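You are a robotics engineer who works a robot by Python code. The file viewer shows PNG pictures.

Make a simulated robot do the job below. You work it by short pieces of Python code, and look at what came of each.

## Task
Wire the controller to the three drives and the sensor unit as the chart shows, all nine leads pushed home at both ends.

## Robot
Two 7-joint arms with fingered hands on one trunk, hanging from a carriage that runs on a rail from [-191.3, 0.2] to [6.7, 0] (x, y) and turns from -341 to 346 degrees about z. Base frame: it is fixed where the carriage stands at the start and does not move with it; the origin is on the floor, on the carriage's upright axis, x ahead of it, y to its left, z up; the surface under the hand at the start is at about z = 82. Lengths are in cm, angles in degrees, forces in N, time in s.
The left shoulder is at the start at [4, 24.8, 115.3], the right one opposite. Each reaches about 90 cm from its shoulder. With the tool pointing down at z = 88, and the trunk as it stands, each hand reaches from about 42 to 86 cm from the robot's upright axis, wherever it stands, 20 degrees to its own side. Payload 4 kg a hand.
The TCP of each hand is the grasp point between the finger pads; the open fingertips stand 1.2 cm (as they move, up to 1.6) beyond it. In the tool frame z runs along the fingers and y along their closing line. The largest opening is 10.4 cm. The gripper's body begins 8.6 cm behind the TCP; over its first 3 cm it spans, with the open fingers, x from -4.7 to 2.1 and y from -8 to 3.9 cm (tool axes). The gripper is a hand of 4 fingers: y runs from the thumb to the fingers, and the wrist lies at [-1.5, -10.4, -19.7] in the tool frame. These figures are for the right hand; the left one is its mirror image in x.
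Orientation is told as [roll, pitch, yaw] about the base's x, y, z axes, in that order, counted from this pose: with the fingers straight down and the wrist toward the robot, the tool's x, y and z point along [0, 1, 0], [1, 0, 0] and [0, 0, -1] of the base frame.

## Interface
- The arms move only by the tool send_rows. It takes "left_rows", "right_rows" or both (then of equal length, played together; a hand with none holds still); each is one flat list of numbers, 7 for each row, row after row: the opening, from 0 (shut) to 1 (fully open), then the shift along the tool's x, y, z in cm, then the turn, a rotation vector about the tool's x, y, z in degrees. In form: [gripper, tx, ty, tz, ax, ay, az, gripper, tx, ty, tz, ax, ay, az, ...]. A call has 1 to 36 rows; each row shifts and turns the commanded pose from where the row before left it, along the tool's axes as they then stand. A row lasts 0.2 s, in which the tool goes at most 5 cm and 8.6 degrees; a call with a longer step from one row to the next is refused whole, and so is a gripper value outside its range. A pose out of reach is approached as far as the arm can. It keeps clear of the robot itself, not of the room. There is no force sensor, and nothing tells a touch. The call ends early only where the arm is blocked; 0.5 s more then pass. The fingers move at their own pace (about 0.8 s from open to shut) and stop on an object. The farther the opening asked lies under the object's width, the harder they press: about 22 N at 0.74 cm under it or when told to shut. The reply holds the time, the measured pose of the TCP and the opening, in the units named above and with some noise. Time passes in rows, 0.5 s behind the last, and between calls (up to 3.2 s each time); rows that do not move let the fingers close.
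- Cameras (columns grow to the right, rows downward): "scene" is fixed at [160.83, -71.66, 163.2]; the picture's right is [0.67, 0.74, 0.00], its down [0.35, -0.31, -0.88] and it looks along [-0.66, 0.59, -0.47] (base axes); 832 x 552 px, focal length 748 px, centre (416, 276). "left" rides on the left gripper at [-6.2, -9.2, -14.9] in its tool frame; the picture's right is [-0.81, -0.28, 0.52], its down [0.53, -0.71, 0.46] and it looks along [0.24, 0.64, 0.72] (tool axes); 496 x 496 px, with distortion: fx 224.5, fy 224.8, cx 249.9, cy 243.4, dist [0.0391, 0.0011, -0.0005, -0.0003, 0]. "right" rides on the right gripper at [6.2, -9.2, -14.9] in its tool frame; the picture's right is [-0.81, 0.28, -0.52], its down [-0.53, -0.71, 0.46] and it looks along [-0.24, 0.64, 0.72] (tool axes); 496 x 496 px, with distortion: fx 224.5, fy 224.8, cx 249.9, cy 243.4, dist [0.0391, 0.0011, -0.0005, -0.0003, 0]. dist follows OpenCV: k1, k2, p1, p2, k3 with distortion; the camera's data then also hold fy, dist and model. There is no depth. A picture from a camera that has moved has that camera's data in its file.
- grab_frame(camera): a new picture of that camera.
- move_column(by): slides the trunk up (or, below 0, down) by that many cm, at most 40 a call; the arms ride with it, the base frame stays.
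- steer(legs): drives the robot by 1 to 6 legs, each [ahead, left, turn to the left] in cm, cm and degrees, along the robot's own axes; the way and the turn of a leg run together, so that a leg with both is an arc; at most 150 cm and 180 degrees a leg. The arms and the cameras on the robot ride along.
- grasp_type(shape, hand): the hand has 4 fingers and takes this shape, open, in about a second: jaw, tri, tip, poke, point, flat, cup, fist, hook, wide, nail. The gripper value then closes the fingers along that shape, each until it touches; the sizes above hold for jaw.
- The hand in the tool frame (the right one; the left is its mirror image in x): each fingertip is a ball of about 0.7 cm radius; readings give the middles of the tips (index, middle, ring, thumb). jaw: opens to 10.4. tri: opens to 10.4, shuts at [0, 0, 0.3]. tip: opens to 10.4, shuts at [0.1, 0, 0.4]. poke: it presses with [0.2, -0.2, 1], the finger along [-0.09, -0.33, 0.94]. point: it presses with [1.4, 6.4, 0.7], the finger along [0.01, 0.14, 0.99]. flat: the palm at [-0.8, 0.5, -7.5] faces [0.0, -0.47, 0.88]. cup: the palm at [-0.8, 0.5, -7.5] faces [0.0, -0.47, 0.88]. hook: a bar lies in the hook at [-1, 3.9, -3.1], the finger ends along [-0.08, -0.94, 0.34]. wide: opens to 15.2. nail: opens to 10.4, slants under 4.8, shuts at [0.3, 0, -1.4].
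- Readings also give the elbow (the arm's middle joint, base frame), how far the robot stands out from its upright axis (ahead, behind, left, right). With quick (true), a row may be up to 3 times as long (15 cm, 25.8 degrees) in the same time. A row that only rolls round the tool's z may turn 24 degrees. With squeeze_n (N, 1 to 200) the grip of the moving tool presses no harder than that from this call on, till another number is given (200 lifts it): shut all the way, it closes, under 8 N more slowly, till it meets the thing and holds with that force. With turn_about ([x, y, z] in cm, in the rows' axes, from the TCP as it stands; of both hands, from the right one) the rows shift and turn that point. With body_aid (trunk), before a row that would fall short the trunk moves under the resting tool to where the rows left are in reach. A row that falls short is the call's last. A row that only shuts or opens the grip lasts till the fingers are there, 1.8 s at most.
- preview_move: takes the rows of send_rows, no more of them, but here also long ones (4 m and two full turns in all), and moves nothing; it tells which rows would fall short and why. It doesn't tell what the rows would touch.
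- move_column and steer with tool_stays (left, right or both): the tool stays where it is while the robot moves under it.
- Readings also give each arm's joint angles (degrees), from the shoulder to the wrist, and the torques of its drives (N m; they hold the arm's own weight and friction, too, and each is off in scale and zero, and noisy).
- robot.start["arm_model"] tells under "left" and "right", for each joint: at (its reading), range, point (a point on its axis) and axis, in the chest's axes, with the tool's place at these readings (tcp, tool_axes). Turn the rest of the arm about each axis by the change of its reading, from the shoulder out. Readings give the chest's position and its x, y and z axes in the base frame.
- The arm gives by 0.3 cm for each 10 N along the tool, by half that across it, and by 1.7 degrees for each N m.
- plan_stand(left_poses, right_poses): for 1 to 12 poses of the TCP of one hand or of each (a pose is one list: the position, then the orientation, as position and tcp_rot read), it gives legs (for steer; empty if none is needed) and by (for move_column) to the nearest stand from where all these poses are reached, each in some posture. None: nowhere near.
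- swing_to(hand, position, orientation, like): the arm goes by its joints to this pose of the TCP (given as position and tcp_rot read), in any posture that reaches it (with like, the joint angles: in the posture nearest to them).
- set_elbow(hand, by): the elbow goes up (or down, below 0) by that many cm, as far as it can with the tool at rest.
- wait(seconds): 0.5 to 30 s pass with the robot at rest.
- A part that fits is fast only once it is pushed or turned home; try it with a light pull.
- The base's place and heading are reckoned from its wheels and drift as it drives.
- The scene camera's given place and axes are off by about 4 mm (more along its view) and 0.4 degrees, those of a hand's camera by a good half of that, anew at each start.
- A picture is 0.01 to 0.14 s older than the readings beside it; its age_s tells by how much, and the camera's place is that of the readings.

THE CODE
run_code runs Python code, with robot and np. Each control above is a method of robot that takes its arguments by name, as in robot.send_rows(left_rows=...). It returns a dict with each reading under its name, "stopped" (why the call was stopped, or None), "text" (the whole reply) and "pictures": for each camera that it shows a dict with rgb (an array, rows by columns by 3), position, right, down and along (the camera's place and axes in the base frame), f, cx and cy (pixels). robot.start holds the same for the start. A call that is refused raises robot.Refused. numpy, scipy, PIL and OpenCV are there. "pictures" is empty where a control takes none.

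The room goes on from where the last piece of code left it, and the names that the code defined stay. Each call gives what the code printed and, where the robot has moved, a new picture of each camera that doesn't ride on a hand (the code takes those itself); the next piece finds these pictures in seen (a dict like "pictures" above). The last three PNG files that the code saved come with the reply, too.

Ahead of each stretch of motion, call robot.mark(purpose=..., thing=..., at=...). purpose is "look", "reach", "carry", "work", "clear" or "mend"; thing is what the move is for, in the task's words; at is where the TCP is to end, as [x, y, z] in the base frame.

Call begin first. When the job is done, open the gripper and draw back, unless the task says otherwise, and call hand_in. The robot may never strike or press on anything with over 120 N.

Request:
begin()

```text
The code runs in /workdir/runs/start0.
time: 0.0
left_position: [43.92, 30.34, 110.6]
left_tcp_rot: [0.0, 0.1, 0.0]
left_gripper_width: 10.38
left_shape: jaw
left_fingertips: [[-0.63, 5.85, 0.31], [1.14, 5.95, 0.42], [2.79, 5.96, -0.02], [0.0, -5.93, 0.2]]
left_joint angles: [44.9, 52.9, -6.9, 130.8, 62.1, -115.0, 39.5]
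left_joint torques: [11.94, 5.93, 5.41, 0.04, -0.48, 0.49, 0.15]
left_elbow: [20.08, 50.65, 103.27]
right_position: [64.68, -10.96, 121.5]
right_tcp_rot: [0.0, 0.0, 0.0]
right_gripper_width: 10.36
right_shape: jaw
right_fingertips: [[0.59, 5.7, 0.27], [-1.14, 5.89, 0.44], [-2.75, 5.91, -0.07], [-0.02, -5.93, 0.22]]
right_joint angles: [104.3, 23.5, -69.1, 72.9, -113.2, 94.2, -135.3]
right_joint torques: [17.74, -0.38, 6.79, -1.14, -0.39, -0.58, -0.01]
right_elbow: [33.79, -35.33, 124.03]
trunk travel left (down, up): [-27.5, 48.8]
robot x, y, heading: [-0.13, 0.09, 0.1]
stands out: [72.4, 9.4, 58.8, 43.2]
chest position: [-0.02, 0.09, 115.24]
chest axes: [[1.0, 0.0, 0.0], [0.0, 1.0, 0.0], [0.0, 0.0, 1.0]]
at 0 s; pictures: scene
```

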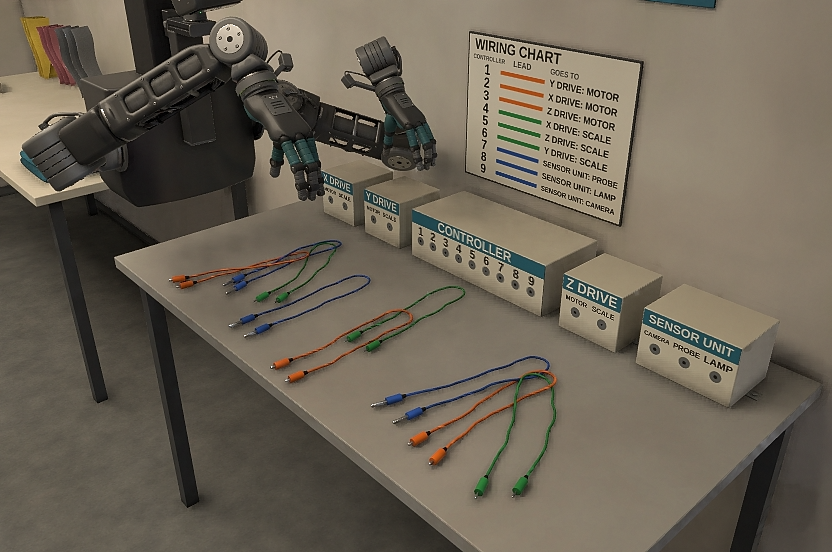

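```python
from PIL import Image
import json, os
print(robot.start.keys())
print(robot.start['arm_model'])
print([m for m in dir(robot) if not m.startswith('_')])
P={}
for c in ['scene','left','right']:
    r=robot.grab_frame(camera=c)
    p=r['pictures'][c]; P[c]=p
    print(c,{k:v for k,v in p.items() if k!='rgb'})
Image.fromarray(P['scene']['rgb']).resize((1664,1104),Image.LANCZOS).save('s.png')
Image.fromarray(P['left']['rgb']).resize((992,992),Image.LANCZOS).save('l.png')
Image.fromarray(P['right']['rgb']).resize((992,992),Image.LANCZOS).save('r.png')
```

```text
dict_keys(['stopped', 'text', 'time', 'left_position', 'left_tcp_rot', 'left_gripper_width', 'left_shape', 'left_fingertips', 'left_joint angles', 'left_joint torques', 'left_elbow', 'right_position', 'right_tcp_rot', 'right_gripper_width', 'right_shape', 'right_fingertips', 'right_joint angles', 'right_joint torques', 'right_elbow', 'trunk travel left (down, up)', 'robot x, y, heading', 'stands out', 'chest position', 'chest axes', 'pictures', 'arm_model'])
{'left': {'at': [44.93, 52.91, -6.9, 130.83, 62.07, -114.98, 39.48], 'range': [[-66.0, 170.0], [-23.0, 147.0], [-147.0, 147.0], [2.0, 144.0], [-164.0, 164.0], [-115.0, 115.0], [-172.0, 172.0]], 'point': [[4.0, 17.65, 0.0], [4.0, 24.83, 0.0], [8.15, 32.59, -4.15], [20.19, 50.49, -11.91], [26.16, 45.71, -3.1], [33.44, 31.94, 15.03], [36.75, 31.94, 10.64]], 'axis': [[0.0, -1.0, 0.0], [0.708, 0.0, 0.7062], [-0.4259, -0.7976, 0.427], [0.4742, -0.5988, -0.6455], [-0.3045, 0.5763, -0.7584], [-0.5078, -0.7718, -0.3826], [-0.6018, 0.0, 0.7986]], 'slides': [False, False, False, False, False, False, False], 'tcp': [43.88, 30.44, -4.69], 'tool_axes': [[0.0001, 1.0, 0.0], [1.0, -0.0001, 0.0], [0.0, 0.0, -1.0]]}, 'right': {'at': [104.3, 23.52, -69.1, 72.94, -113.16,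 94.21, -135.29], 'range': [[-66.0, 170.0], [-23.0, 147.0], [-147.0, 147.0], [2.0, 144.0], [-164.0, 164.0], [-115.0, 115.0], [-172.0, 172.0]], 'point': [[4.0, -17.65, 0.0], [4.0, -24.83, 0.0], [12.65, -28.71, 2.21], [33.67, -35.14, 8.7], [41.9, -29.2, 14.43], [54.38, -12.42, 26.02], [57.69, -12.42, 21.63]], 'axis': [[0.0, -1.0, 0.0], [0.2471, 0.0, -0.969], [0.8885, -0.3991, 0.2265], [-0.3688, -0.3272, 0.87], [0.5218, 0.7017, 0.4851], [-0.5622, 0.7105, -0.4231], [0.6016, 0.0003, -0.7988]], 'slides': [False, False, False, False, False, False, False], 'tcp': [64.81, -10.92, 6.29], 'tool_axes': [[-0.0003, 1.0, 0.0002], [1.0, 0.0003, -0.0003], [-0.0003, 0.0002, -1.0]]}}
['Refused', 'start']
scene {'position': array([160.83, -71.66, 163.2 ]), 'right': array([0.6694, 0.7429, 0.    ]), 'down': array([ 0.3468, -0.3125, -0.8844]), 'along': array([-0.657 ,  0.592 , -0.4668]), 'f': 748.0, 'cx': 416.0, 'cy': 276.0, 'age_s': 0.099}
left {'position': array([ 34.56,  24.35, 125.5 ]), 'right': array([-0.275 , -0.8098, -0.5182]), 'down': array([-0.7127,  0.5334, -0.4554]), 'along': array([ 0.6453,  0.2442, -0.7239]), 'f': 224.5, 'cx': 249.9, 'cy': 243.4, 'fy': 224.8, 'dist': array([ 0.0391,  0.0011, -0.0005, -0.0003,  0.    ]), 'model': 'radial', 'age_s': 0.04}
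right {'position': array([ 55.58,  -4.67, 136.57]), 'right': array([ 0.2764, -0.8099,  0.5174]), 'down': array([-0.713 , -0.5337, -0.4549]), 'along': array([ 0.6445, -0.2432, -0.7249]), 'f': 224.5, 'cx': 249.9, 'cy': 243.4, 'fy': 224.8, 'dist': array([ 0.0391,  0.0011, -0.0005, -0.0003,  0.    ]), 'model': 'radial', 'age_s': 0.026}
at 0 s; pictures: s.png, l.png, r.png
```

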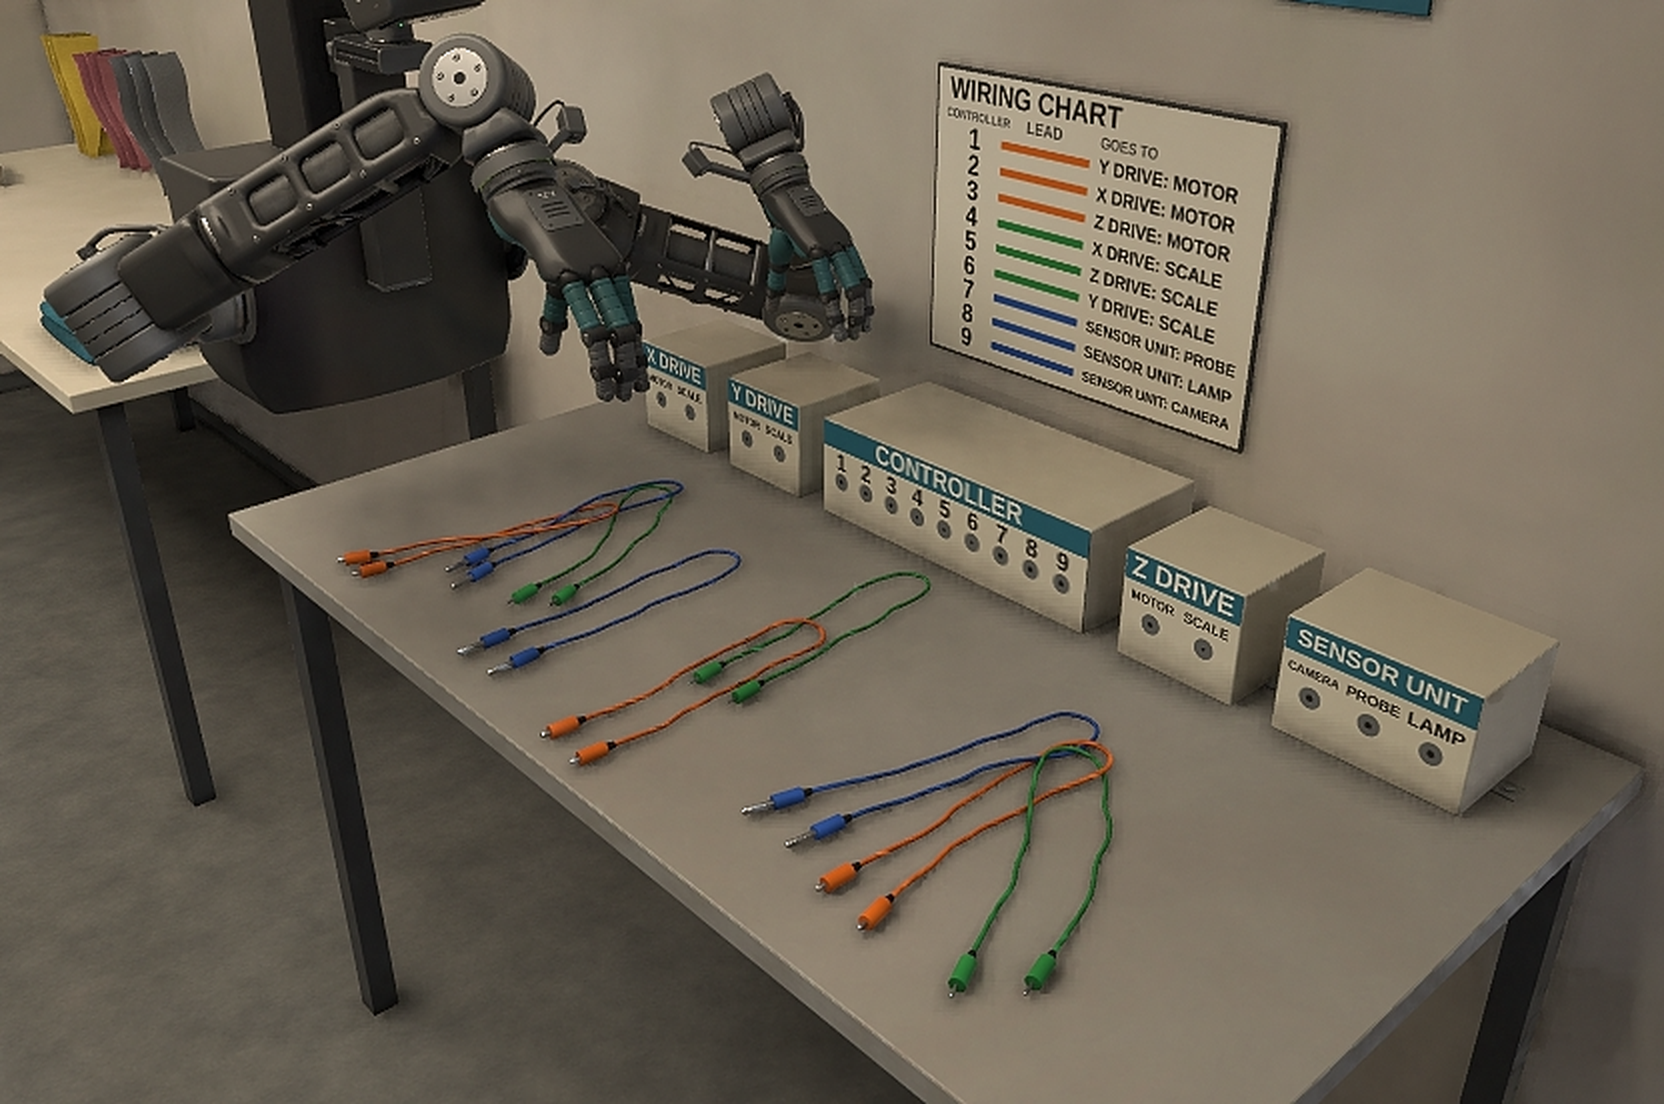

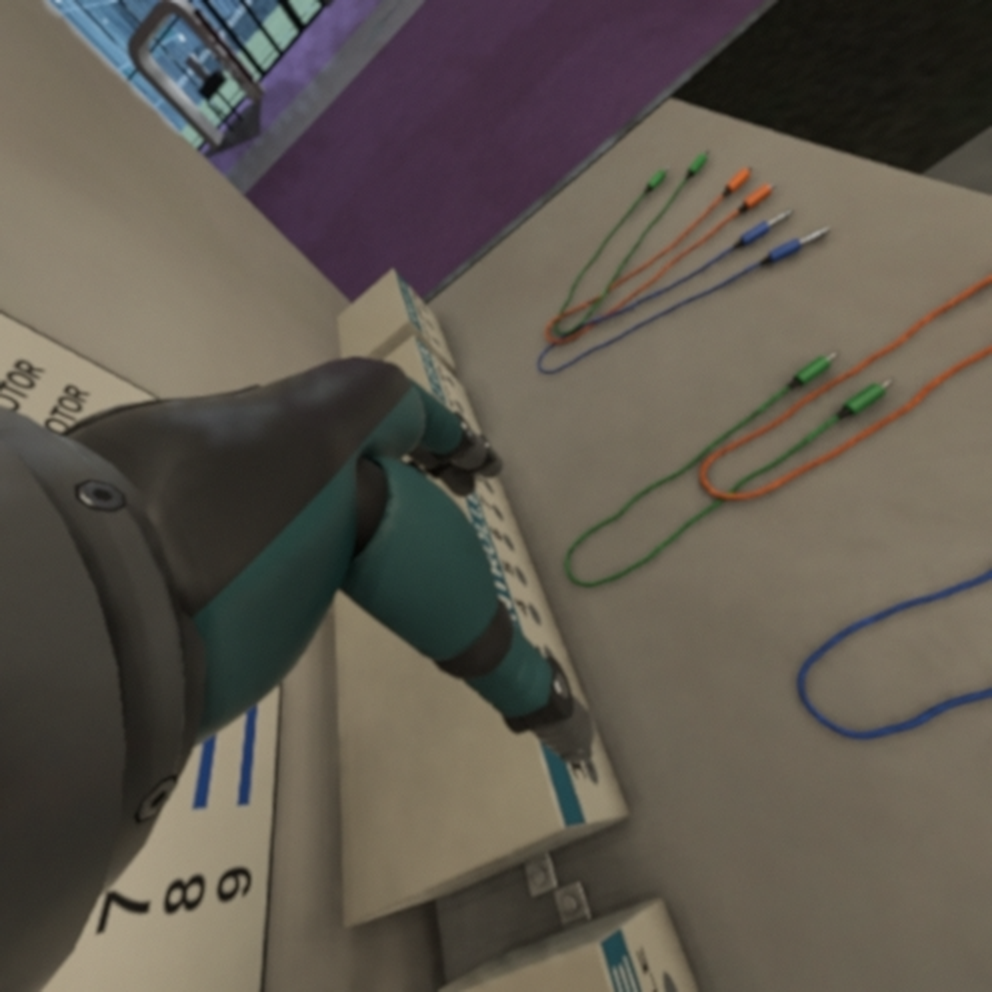

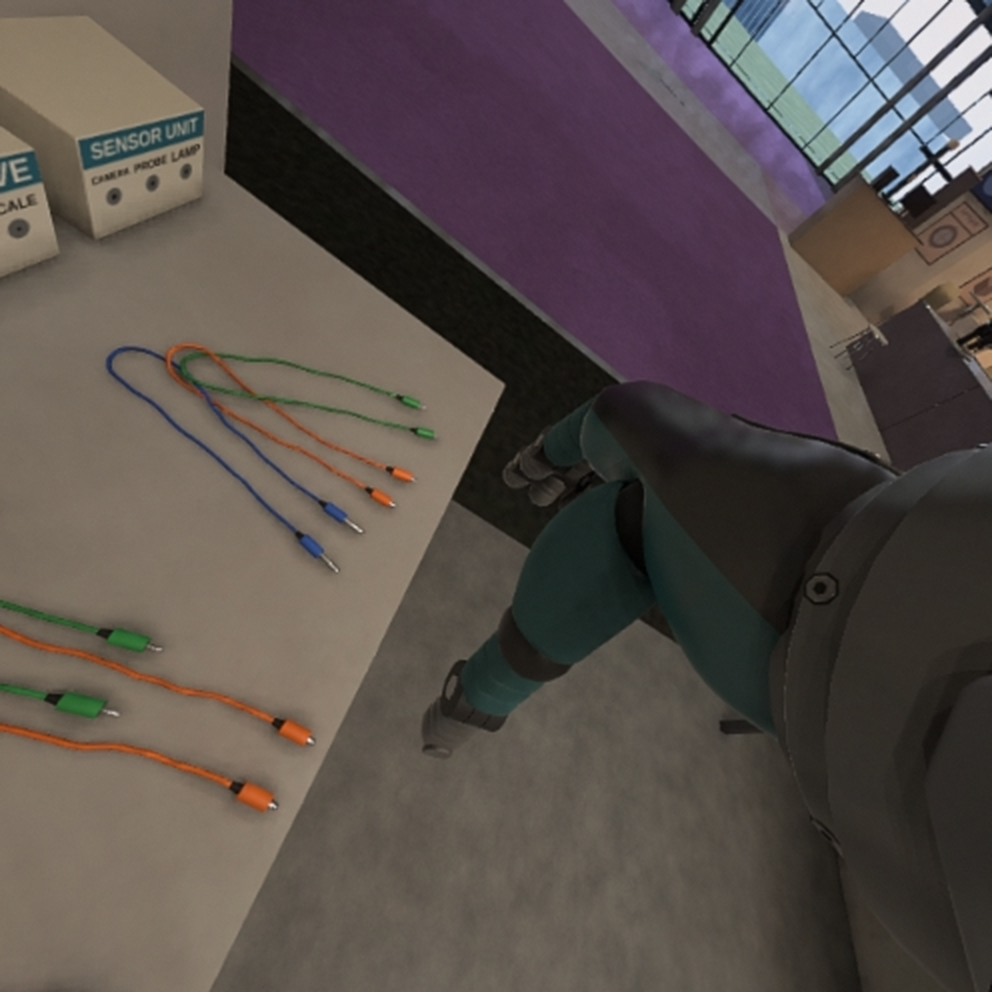

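```python
import cv2, time
from scipy.spatial.transform import Rotation as Rot
def grab(c,n=1):
    acc=None; ps=[]
    for i in range(n):
        r=robot.grab_frame(camera=c); p=r['pictures'][c]; ps.append(p)
        acc=p['rgb'].astype(float) if acc is None else acc+p['rgb']
    q=dict(p); q['rgb']=np.clip(acc/n+0.5,0,255).astype(np.uint8); q['flt']=acc/n
    for k in ['position','right','down','along']:
        q[k]=np.mean([np.array(x[k],float) for x in ps],0)
    q['read']={k:v for k,v in r.items() if k not in('pictures','text')}
    return q
def camR(p):
    R=np.array([p['right'],p['down'],p['along']],float).T
    u,s,vt=np.linalg.svd(R); return u@vt
def Kd(p):
    return np.array([[p['f'],0,p['cx']],[0,p.get('fy',p['f']),p['cy']],[0,0,1.]]), np.array(p.get('dist',np.zeros(5)),float)
def proj(p,X):
    X=np.atleast_2d(np.array(X,float)); Xc=(X-p['position'])@camR(p)
    K,d=Kd(p)
    uv,_=cv2.projectPoints(Xc,np.zeros(3),np.zeros(3),K,d); return uv.reshape(-1,2)
def ray(p,uv):
    K,d=Kd(p)
    n=cv2.undistortPointsIter(np.array(uv,float).reshape(-1,1,2),K,d,None,None,(3,50,1e-9)).reshape(-1,2)
    v=np.c_[n,np.ones(len(n))]@camR(p).T
    return v/np.linalg.norm(v,axis=1)[:,None]
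def onplane(p,uv,val,ax=2):
    v=ray(p,uv); t=(val-p['position'][ax])/v[:,ax]
    return p['position']+v*t[:,None]
def tri(obs):
    A=np.zeros((3,3));b=np.zeros(3)
    for p,uv in obs:
        v=ray(p,uv)[0]; M=np.eye(3)-np.outer(v,v); A+=M;b+=M@p['position']
    X=np.linalg.solve(A,b)
    return X,[np.round(proj(p,X)[0]-np.array(uv),2) for p,uv in obs]
from PIL import ImageDraw
def crop(p,box,s,name,marks=None,grid=10,gain=1.0):
    x0,y0,x1,y1=[int(v) for v in box]
    src=p['rgb'] if isinstance(p,dict) else p
    if gain!=1: src=np.clip(src*gain,0,255).astype(np.uint8)
    im=Image.fromarray(src).crop((x0,y0,x1,y1)).resize((int((x1-x0)*s),int((y1-y0)*s)),Image.BICUBIC)
    d=ImageDraw.Draw(im)
    if grid:
        for x in range((x0//grid+1)*grid,x1,grid):
            X=(x-x0+.5)*s; d.line([X,0,X,6],fill='yellow'); d.text((X+2,6),str(x),fill='yellow')
        for y in range((y0//grid+1)*grid,y1,grid):
            Y=(y-y0+.5)*s; d.line([0,Y,6,Y],fill='yellow'); d.text((8,Y-5),str(y),fill='yellow')
    if marks is not None:
        for m in marks:
            X=(m[0]-x0+.5)*s;Y=(m[1]-y0+.5)*s
            d.line([X-4,Y,X+4,Y],fill='magenta');d.line([X,Y-4,X,Y+4],fill='magenta')
    if name: im.save(name)
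    return im
np.set_printoptions(precision=2,suppress=True,linewidth=160)
t=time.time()
S0=grab('scene',8); L0=grab('left',8); R0=grab('right',8)
print(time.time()-t, S0['read']['time'], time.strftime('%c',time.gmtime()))
crop(S0,(450,20,660,240),5,'a.png')
crop(S0,(310,150,570,320),6,'b.png')
crop(S0,(540,240,800,420),6,'c.png')
```

```text
Traceback (most recent call last):
  File "code2", line 58, in <module>
    print(time.time()-t, S0['read']['time'], time.strftime('%c',time.gmtime()))
                         ~~~~~~~~~~^^^^^^^^
KeyError: 'time'
at 0 s; pictures: none, as the robot has not moved
```

```python
print(time.time()-t, S0['read'])
crop(S0,(450,20,660,240),5,'a.png')
crop(S0,(310,150,570,320),6,'b.png')
crop(S0,(540,240,800,420),6,'c.png')
```

```text
26.080312252044678 {'stopped': None, 'taken': ''}
at 0 s; pictures: a.png, b.png, c.png
```

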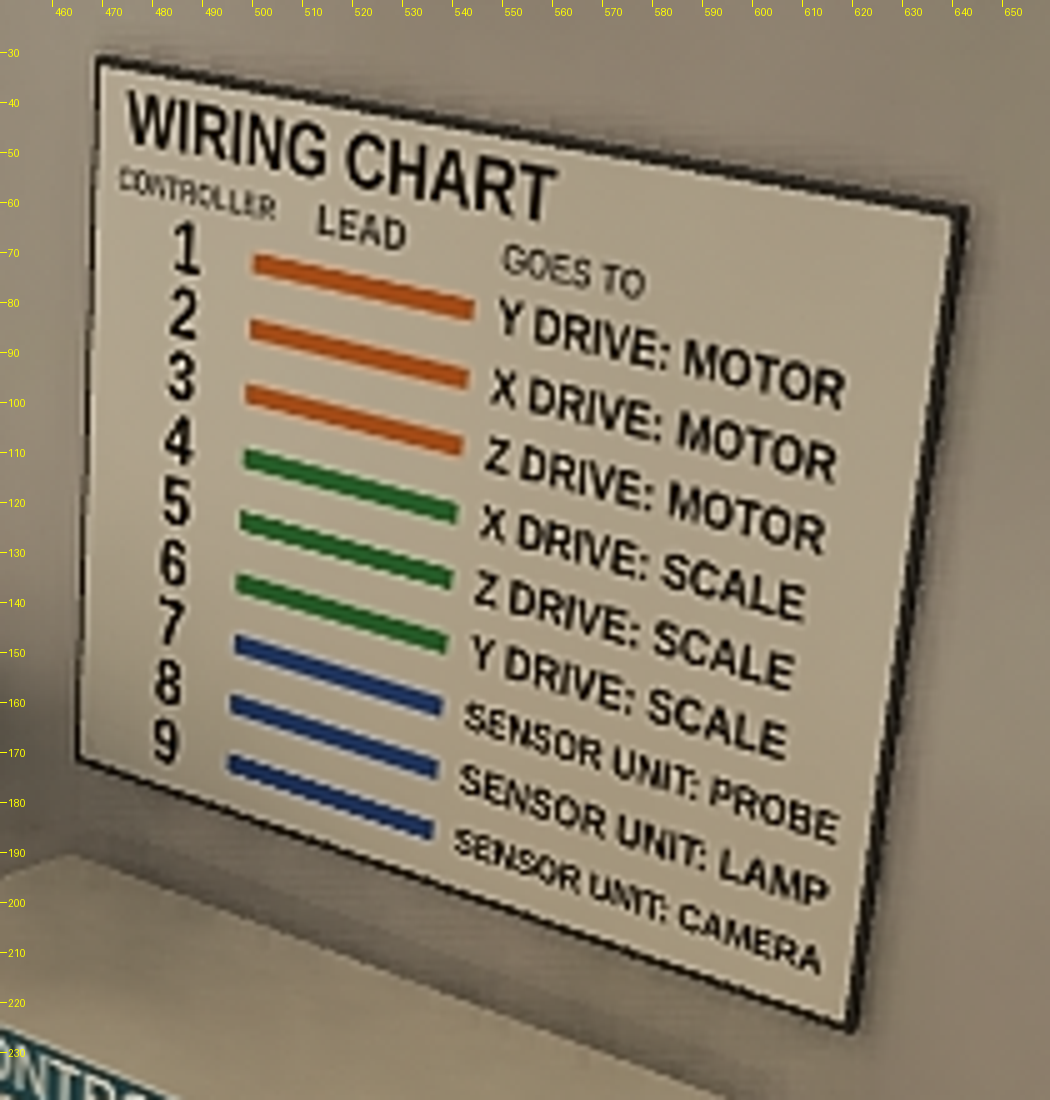

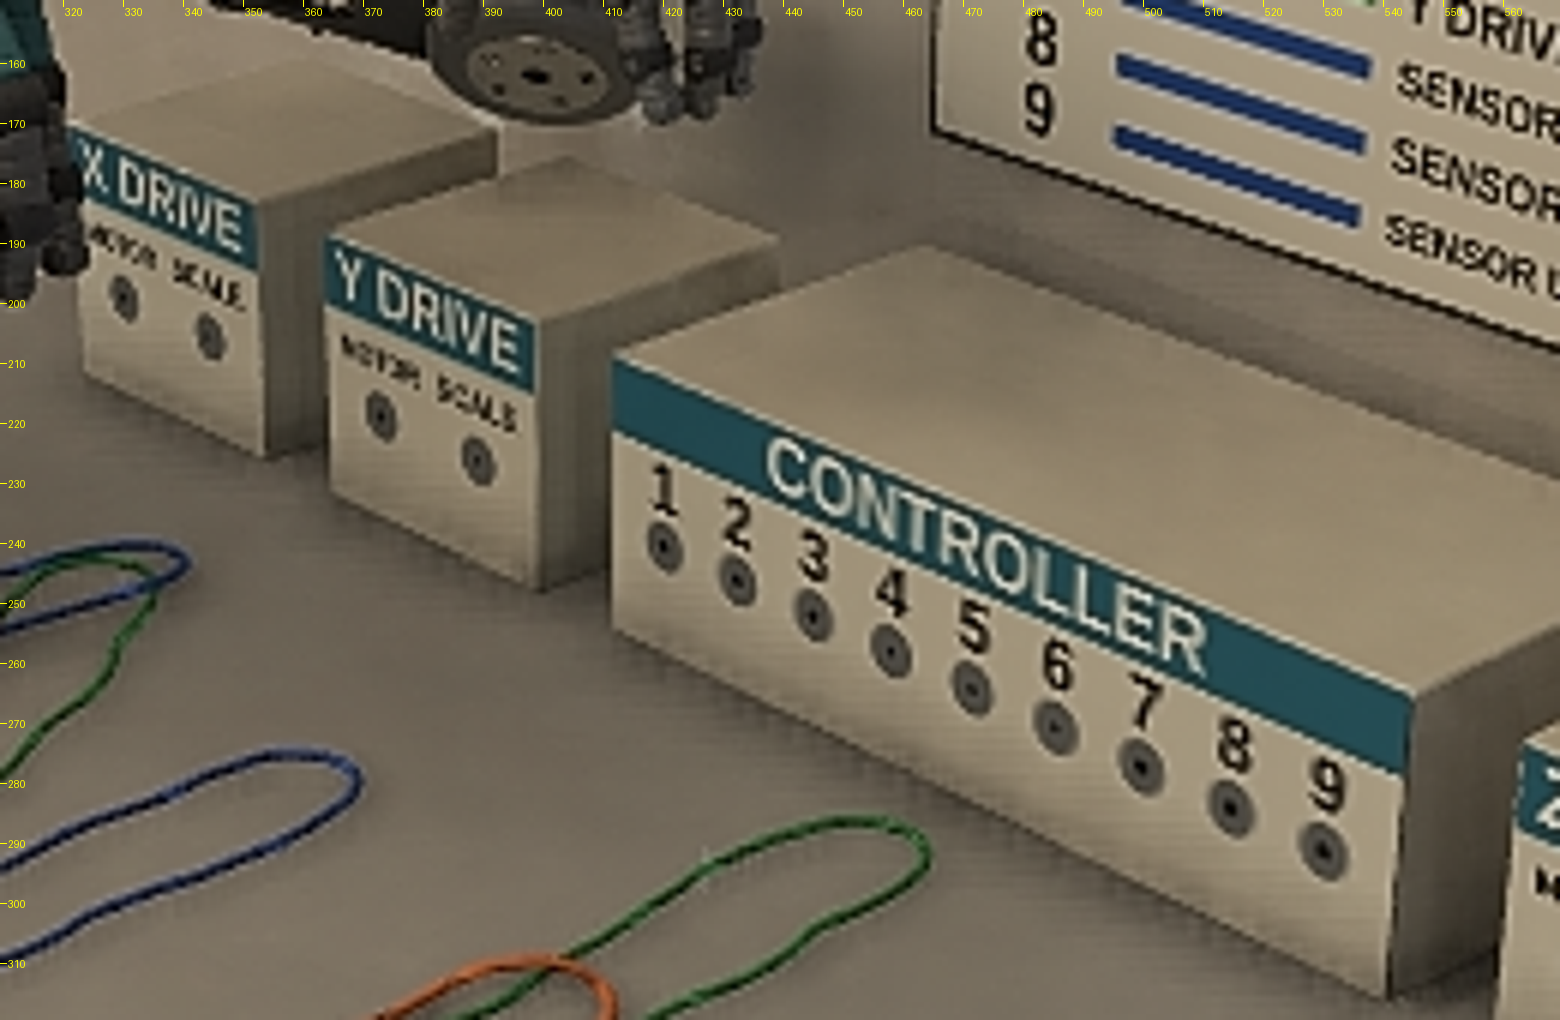

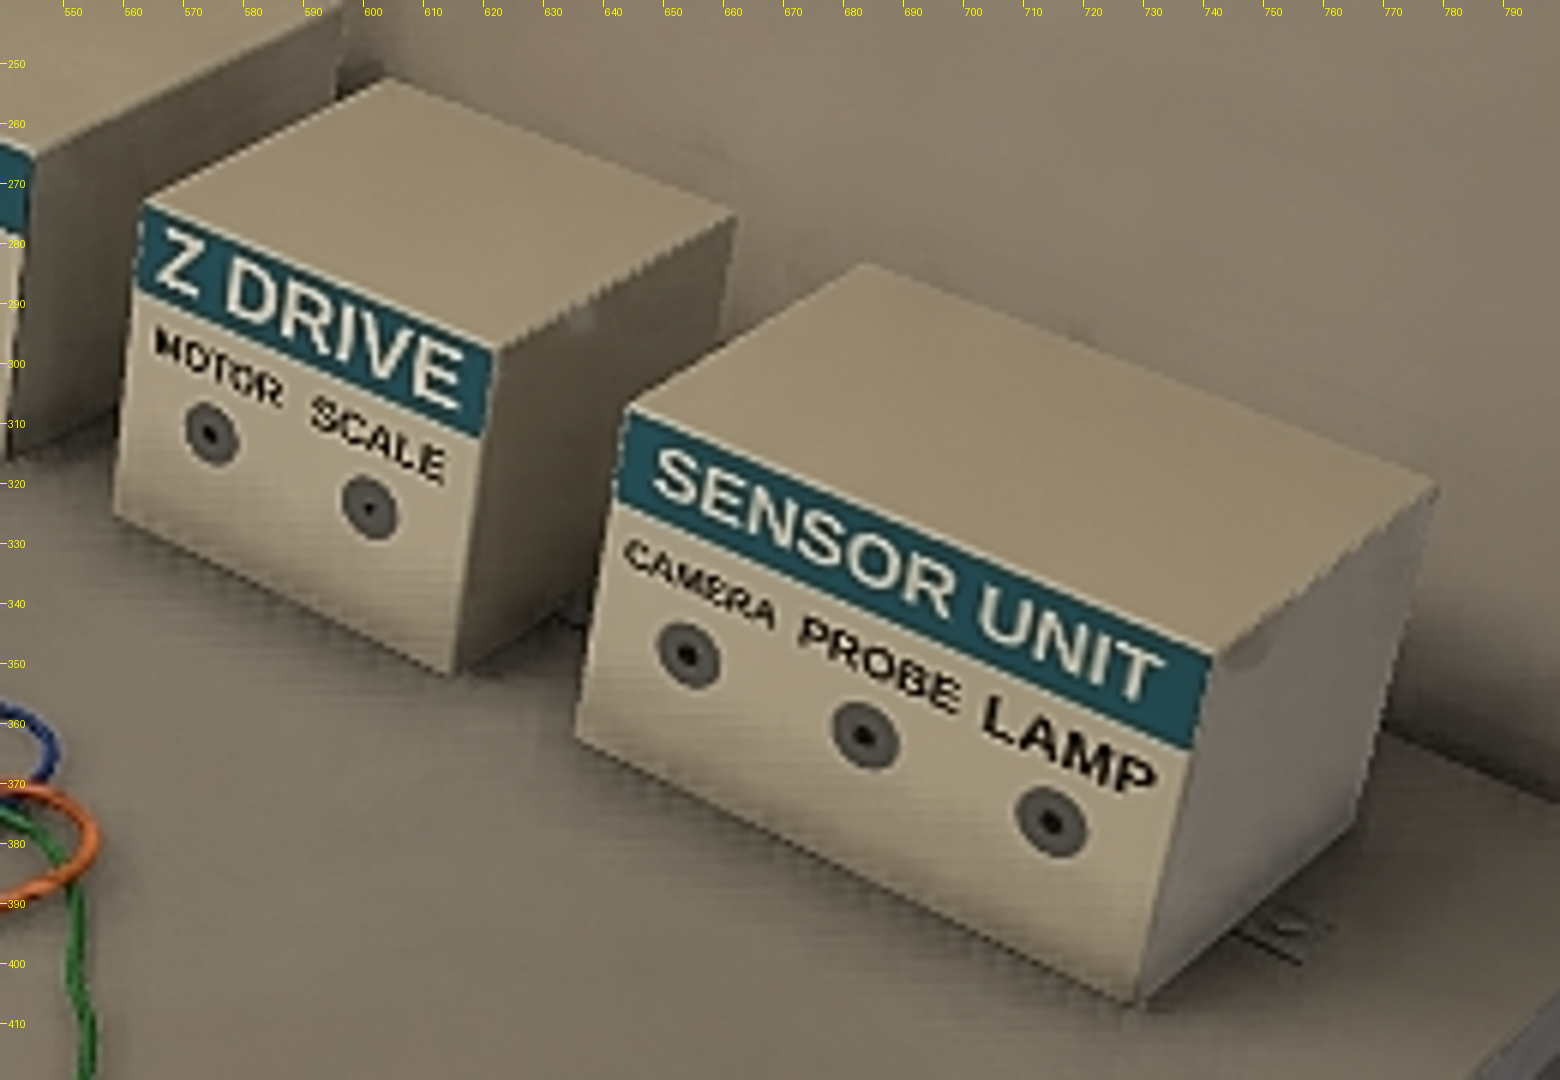

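```python
crop(S0,(155,225,385,350),7,'a.png')
crop(S0,(255,275,475,395),7,'b.png')
crop(S0,(360,345,570,510),7,'c.png')
```

```text
at 0 s; pictures: a.png, b.png, c.png
```

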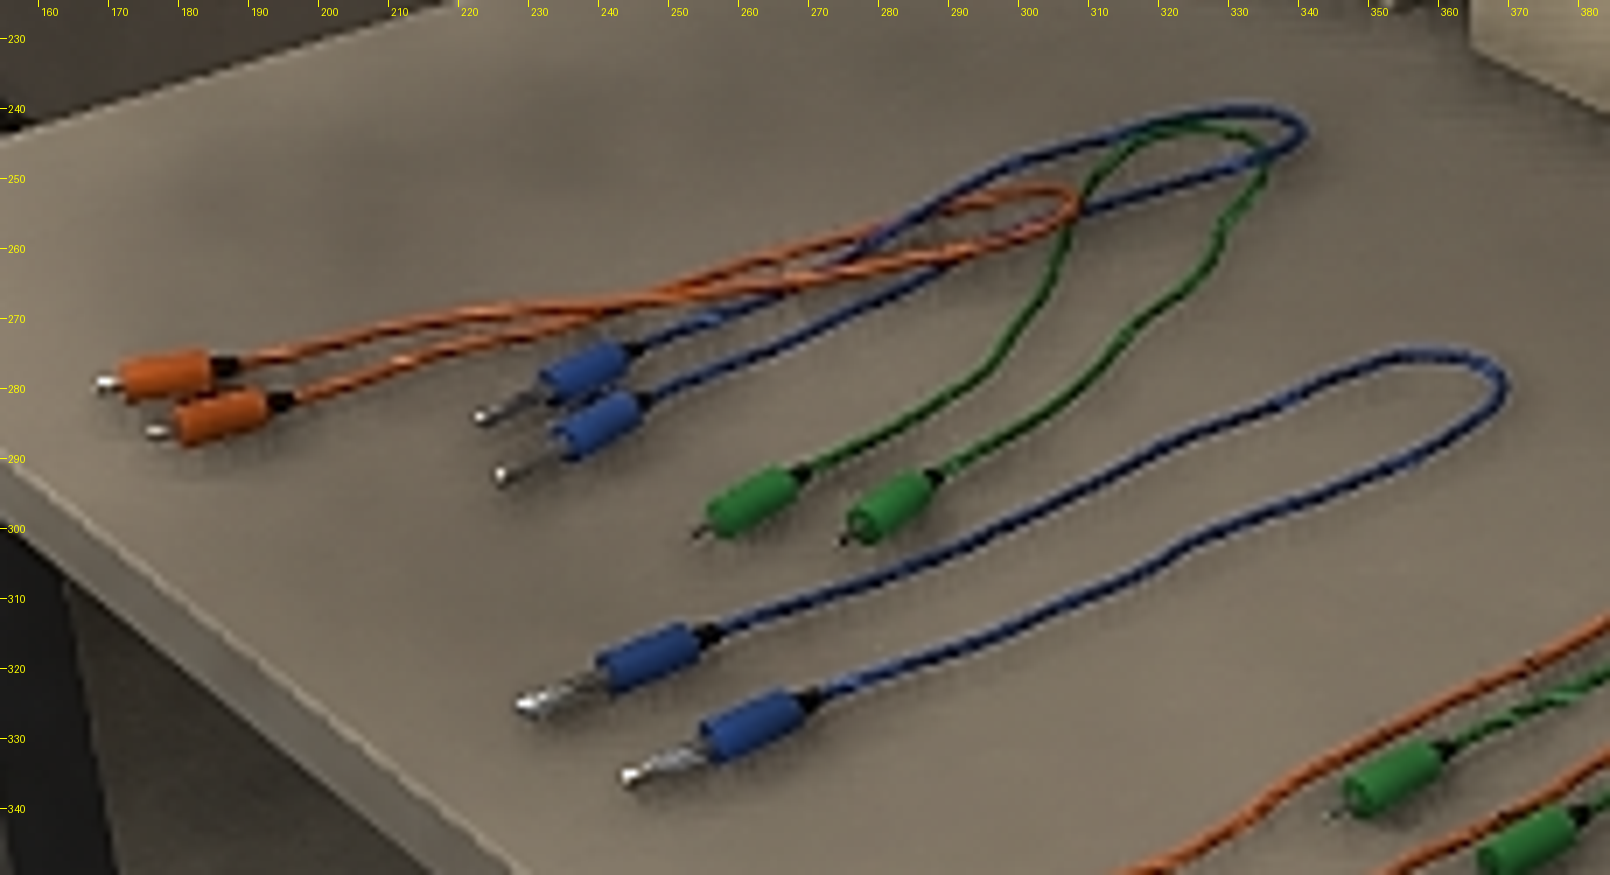

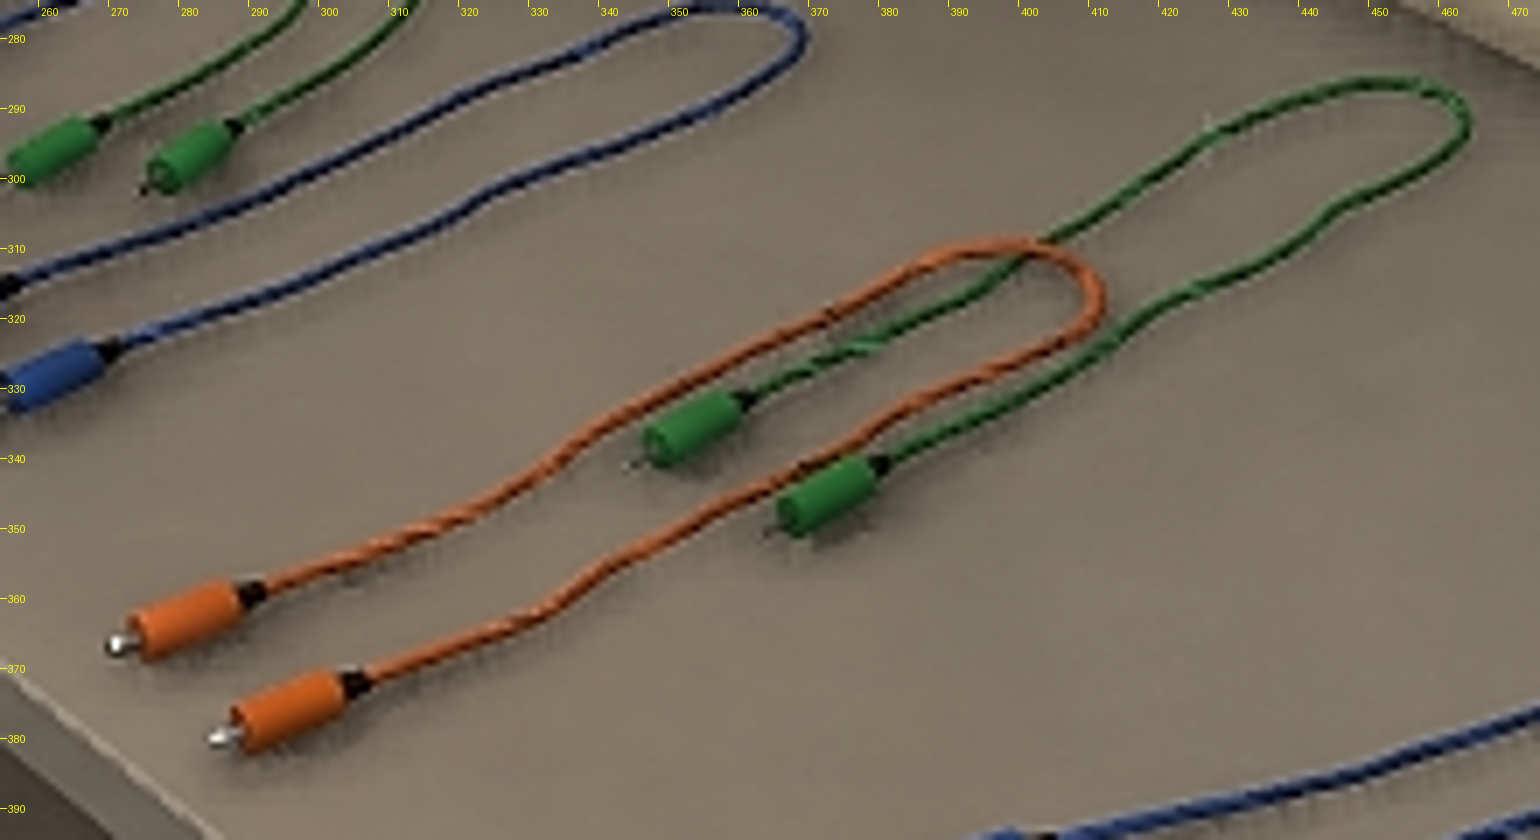

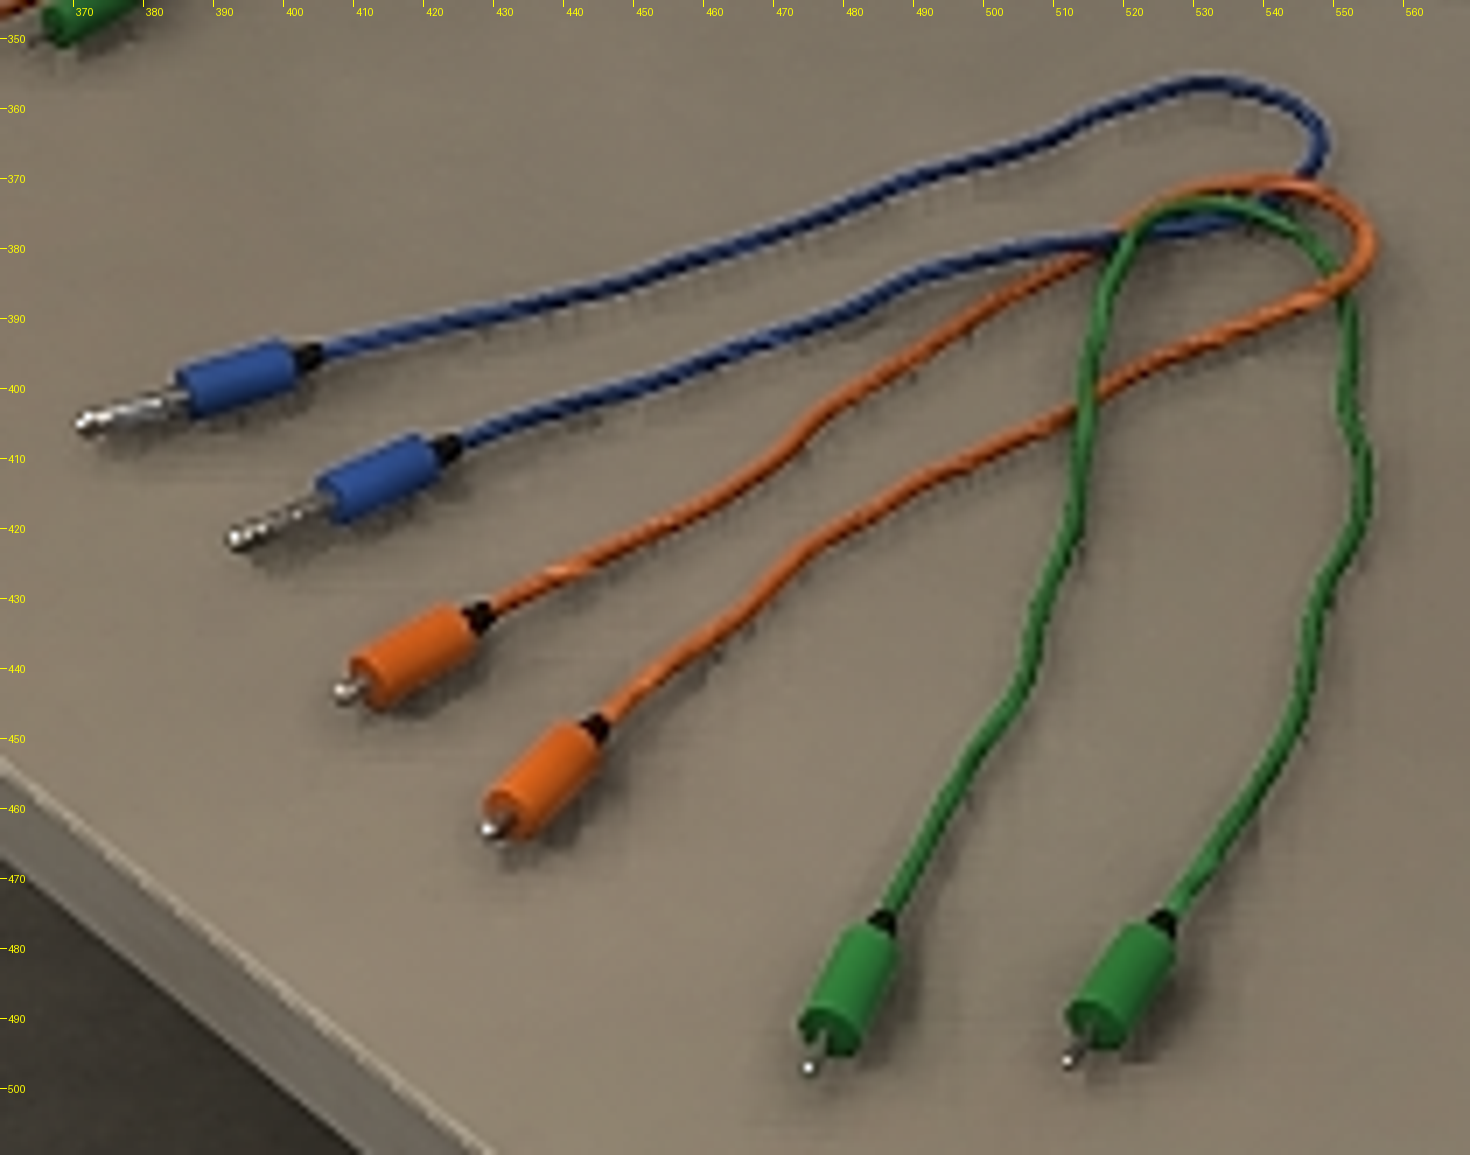

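```python
crop(R0,(0,0,260,300),5,'a.png')
crop(R0,(0,280,180,420),8,'b.png')
crop(L0,(250,40,496,310),5,'c.png')
```

```text
at 0 s; pictures: a.png, b.png, c.png
```

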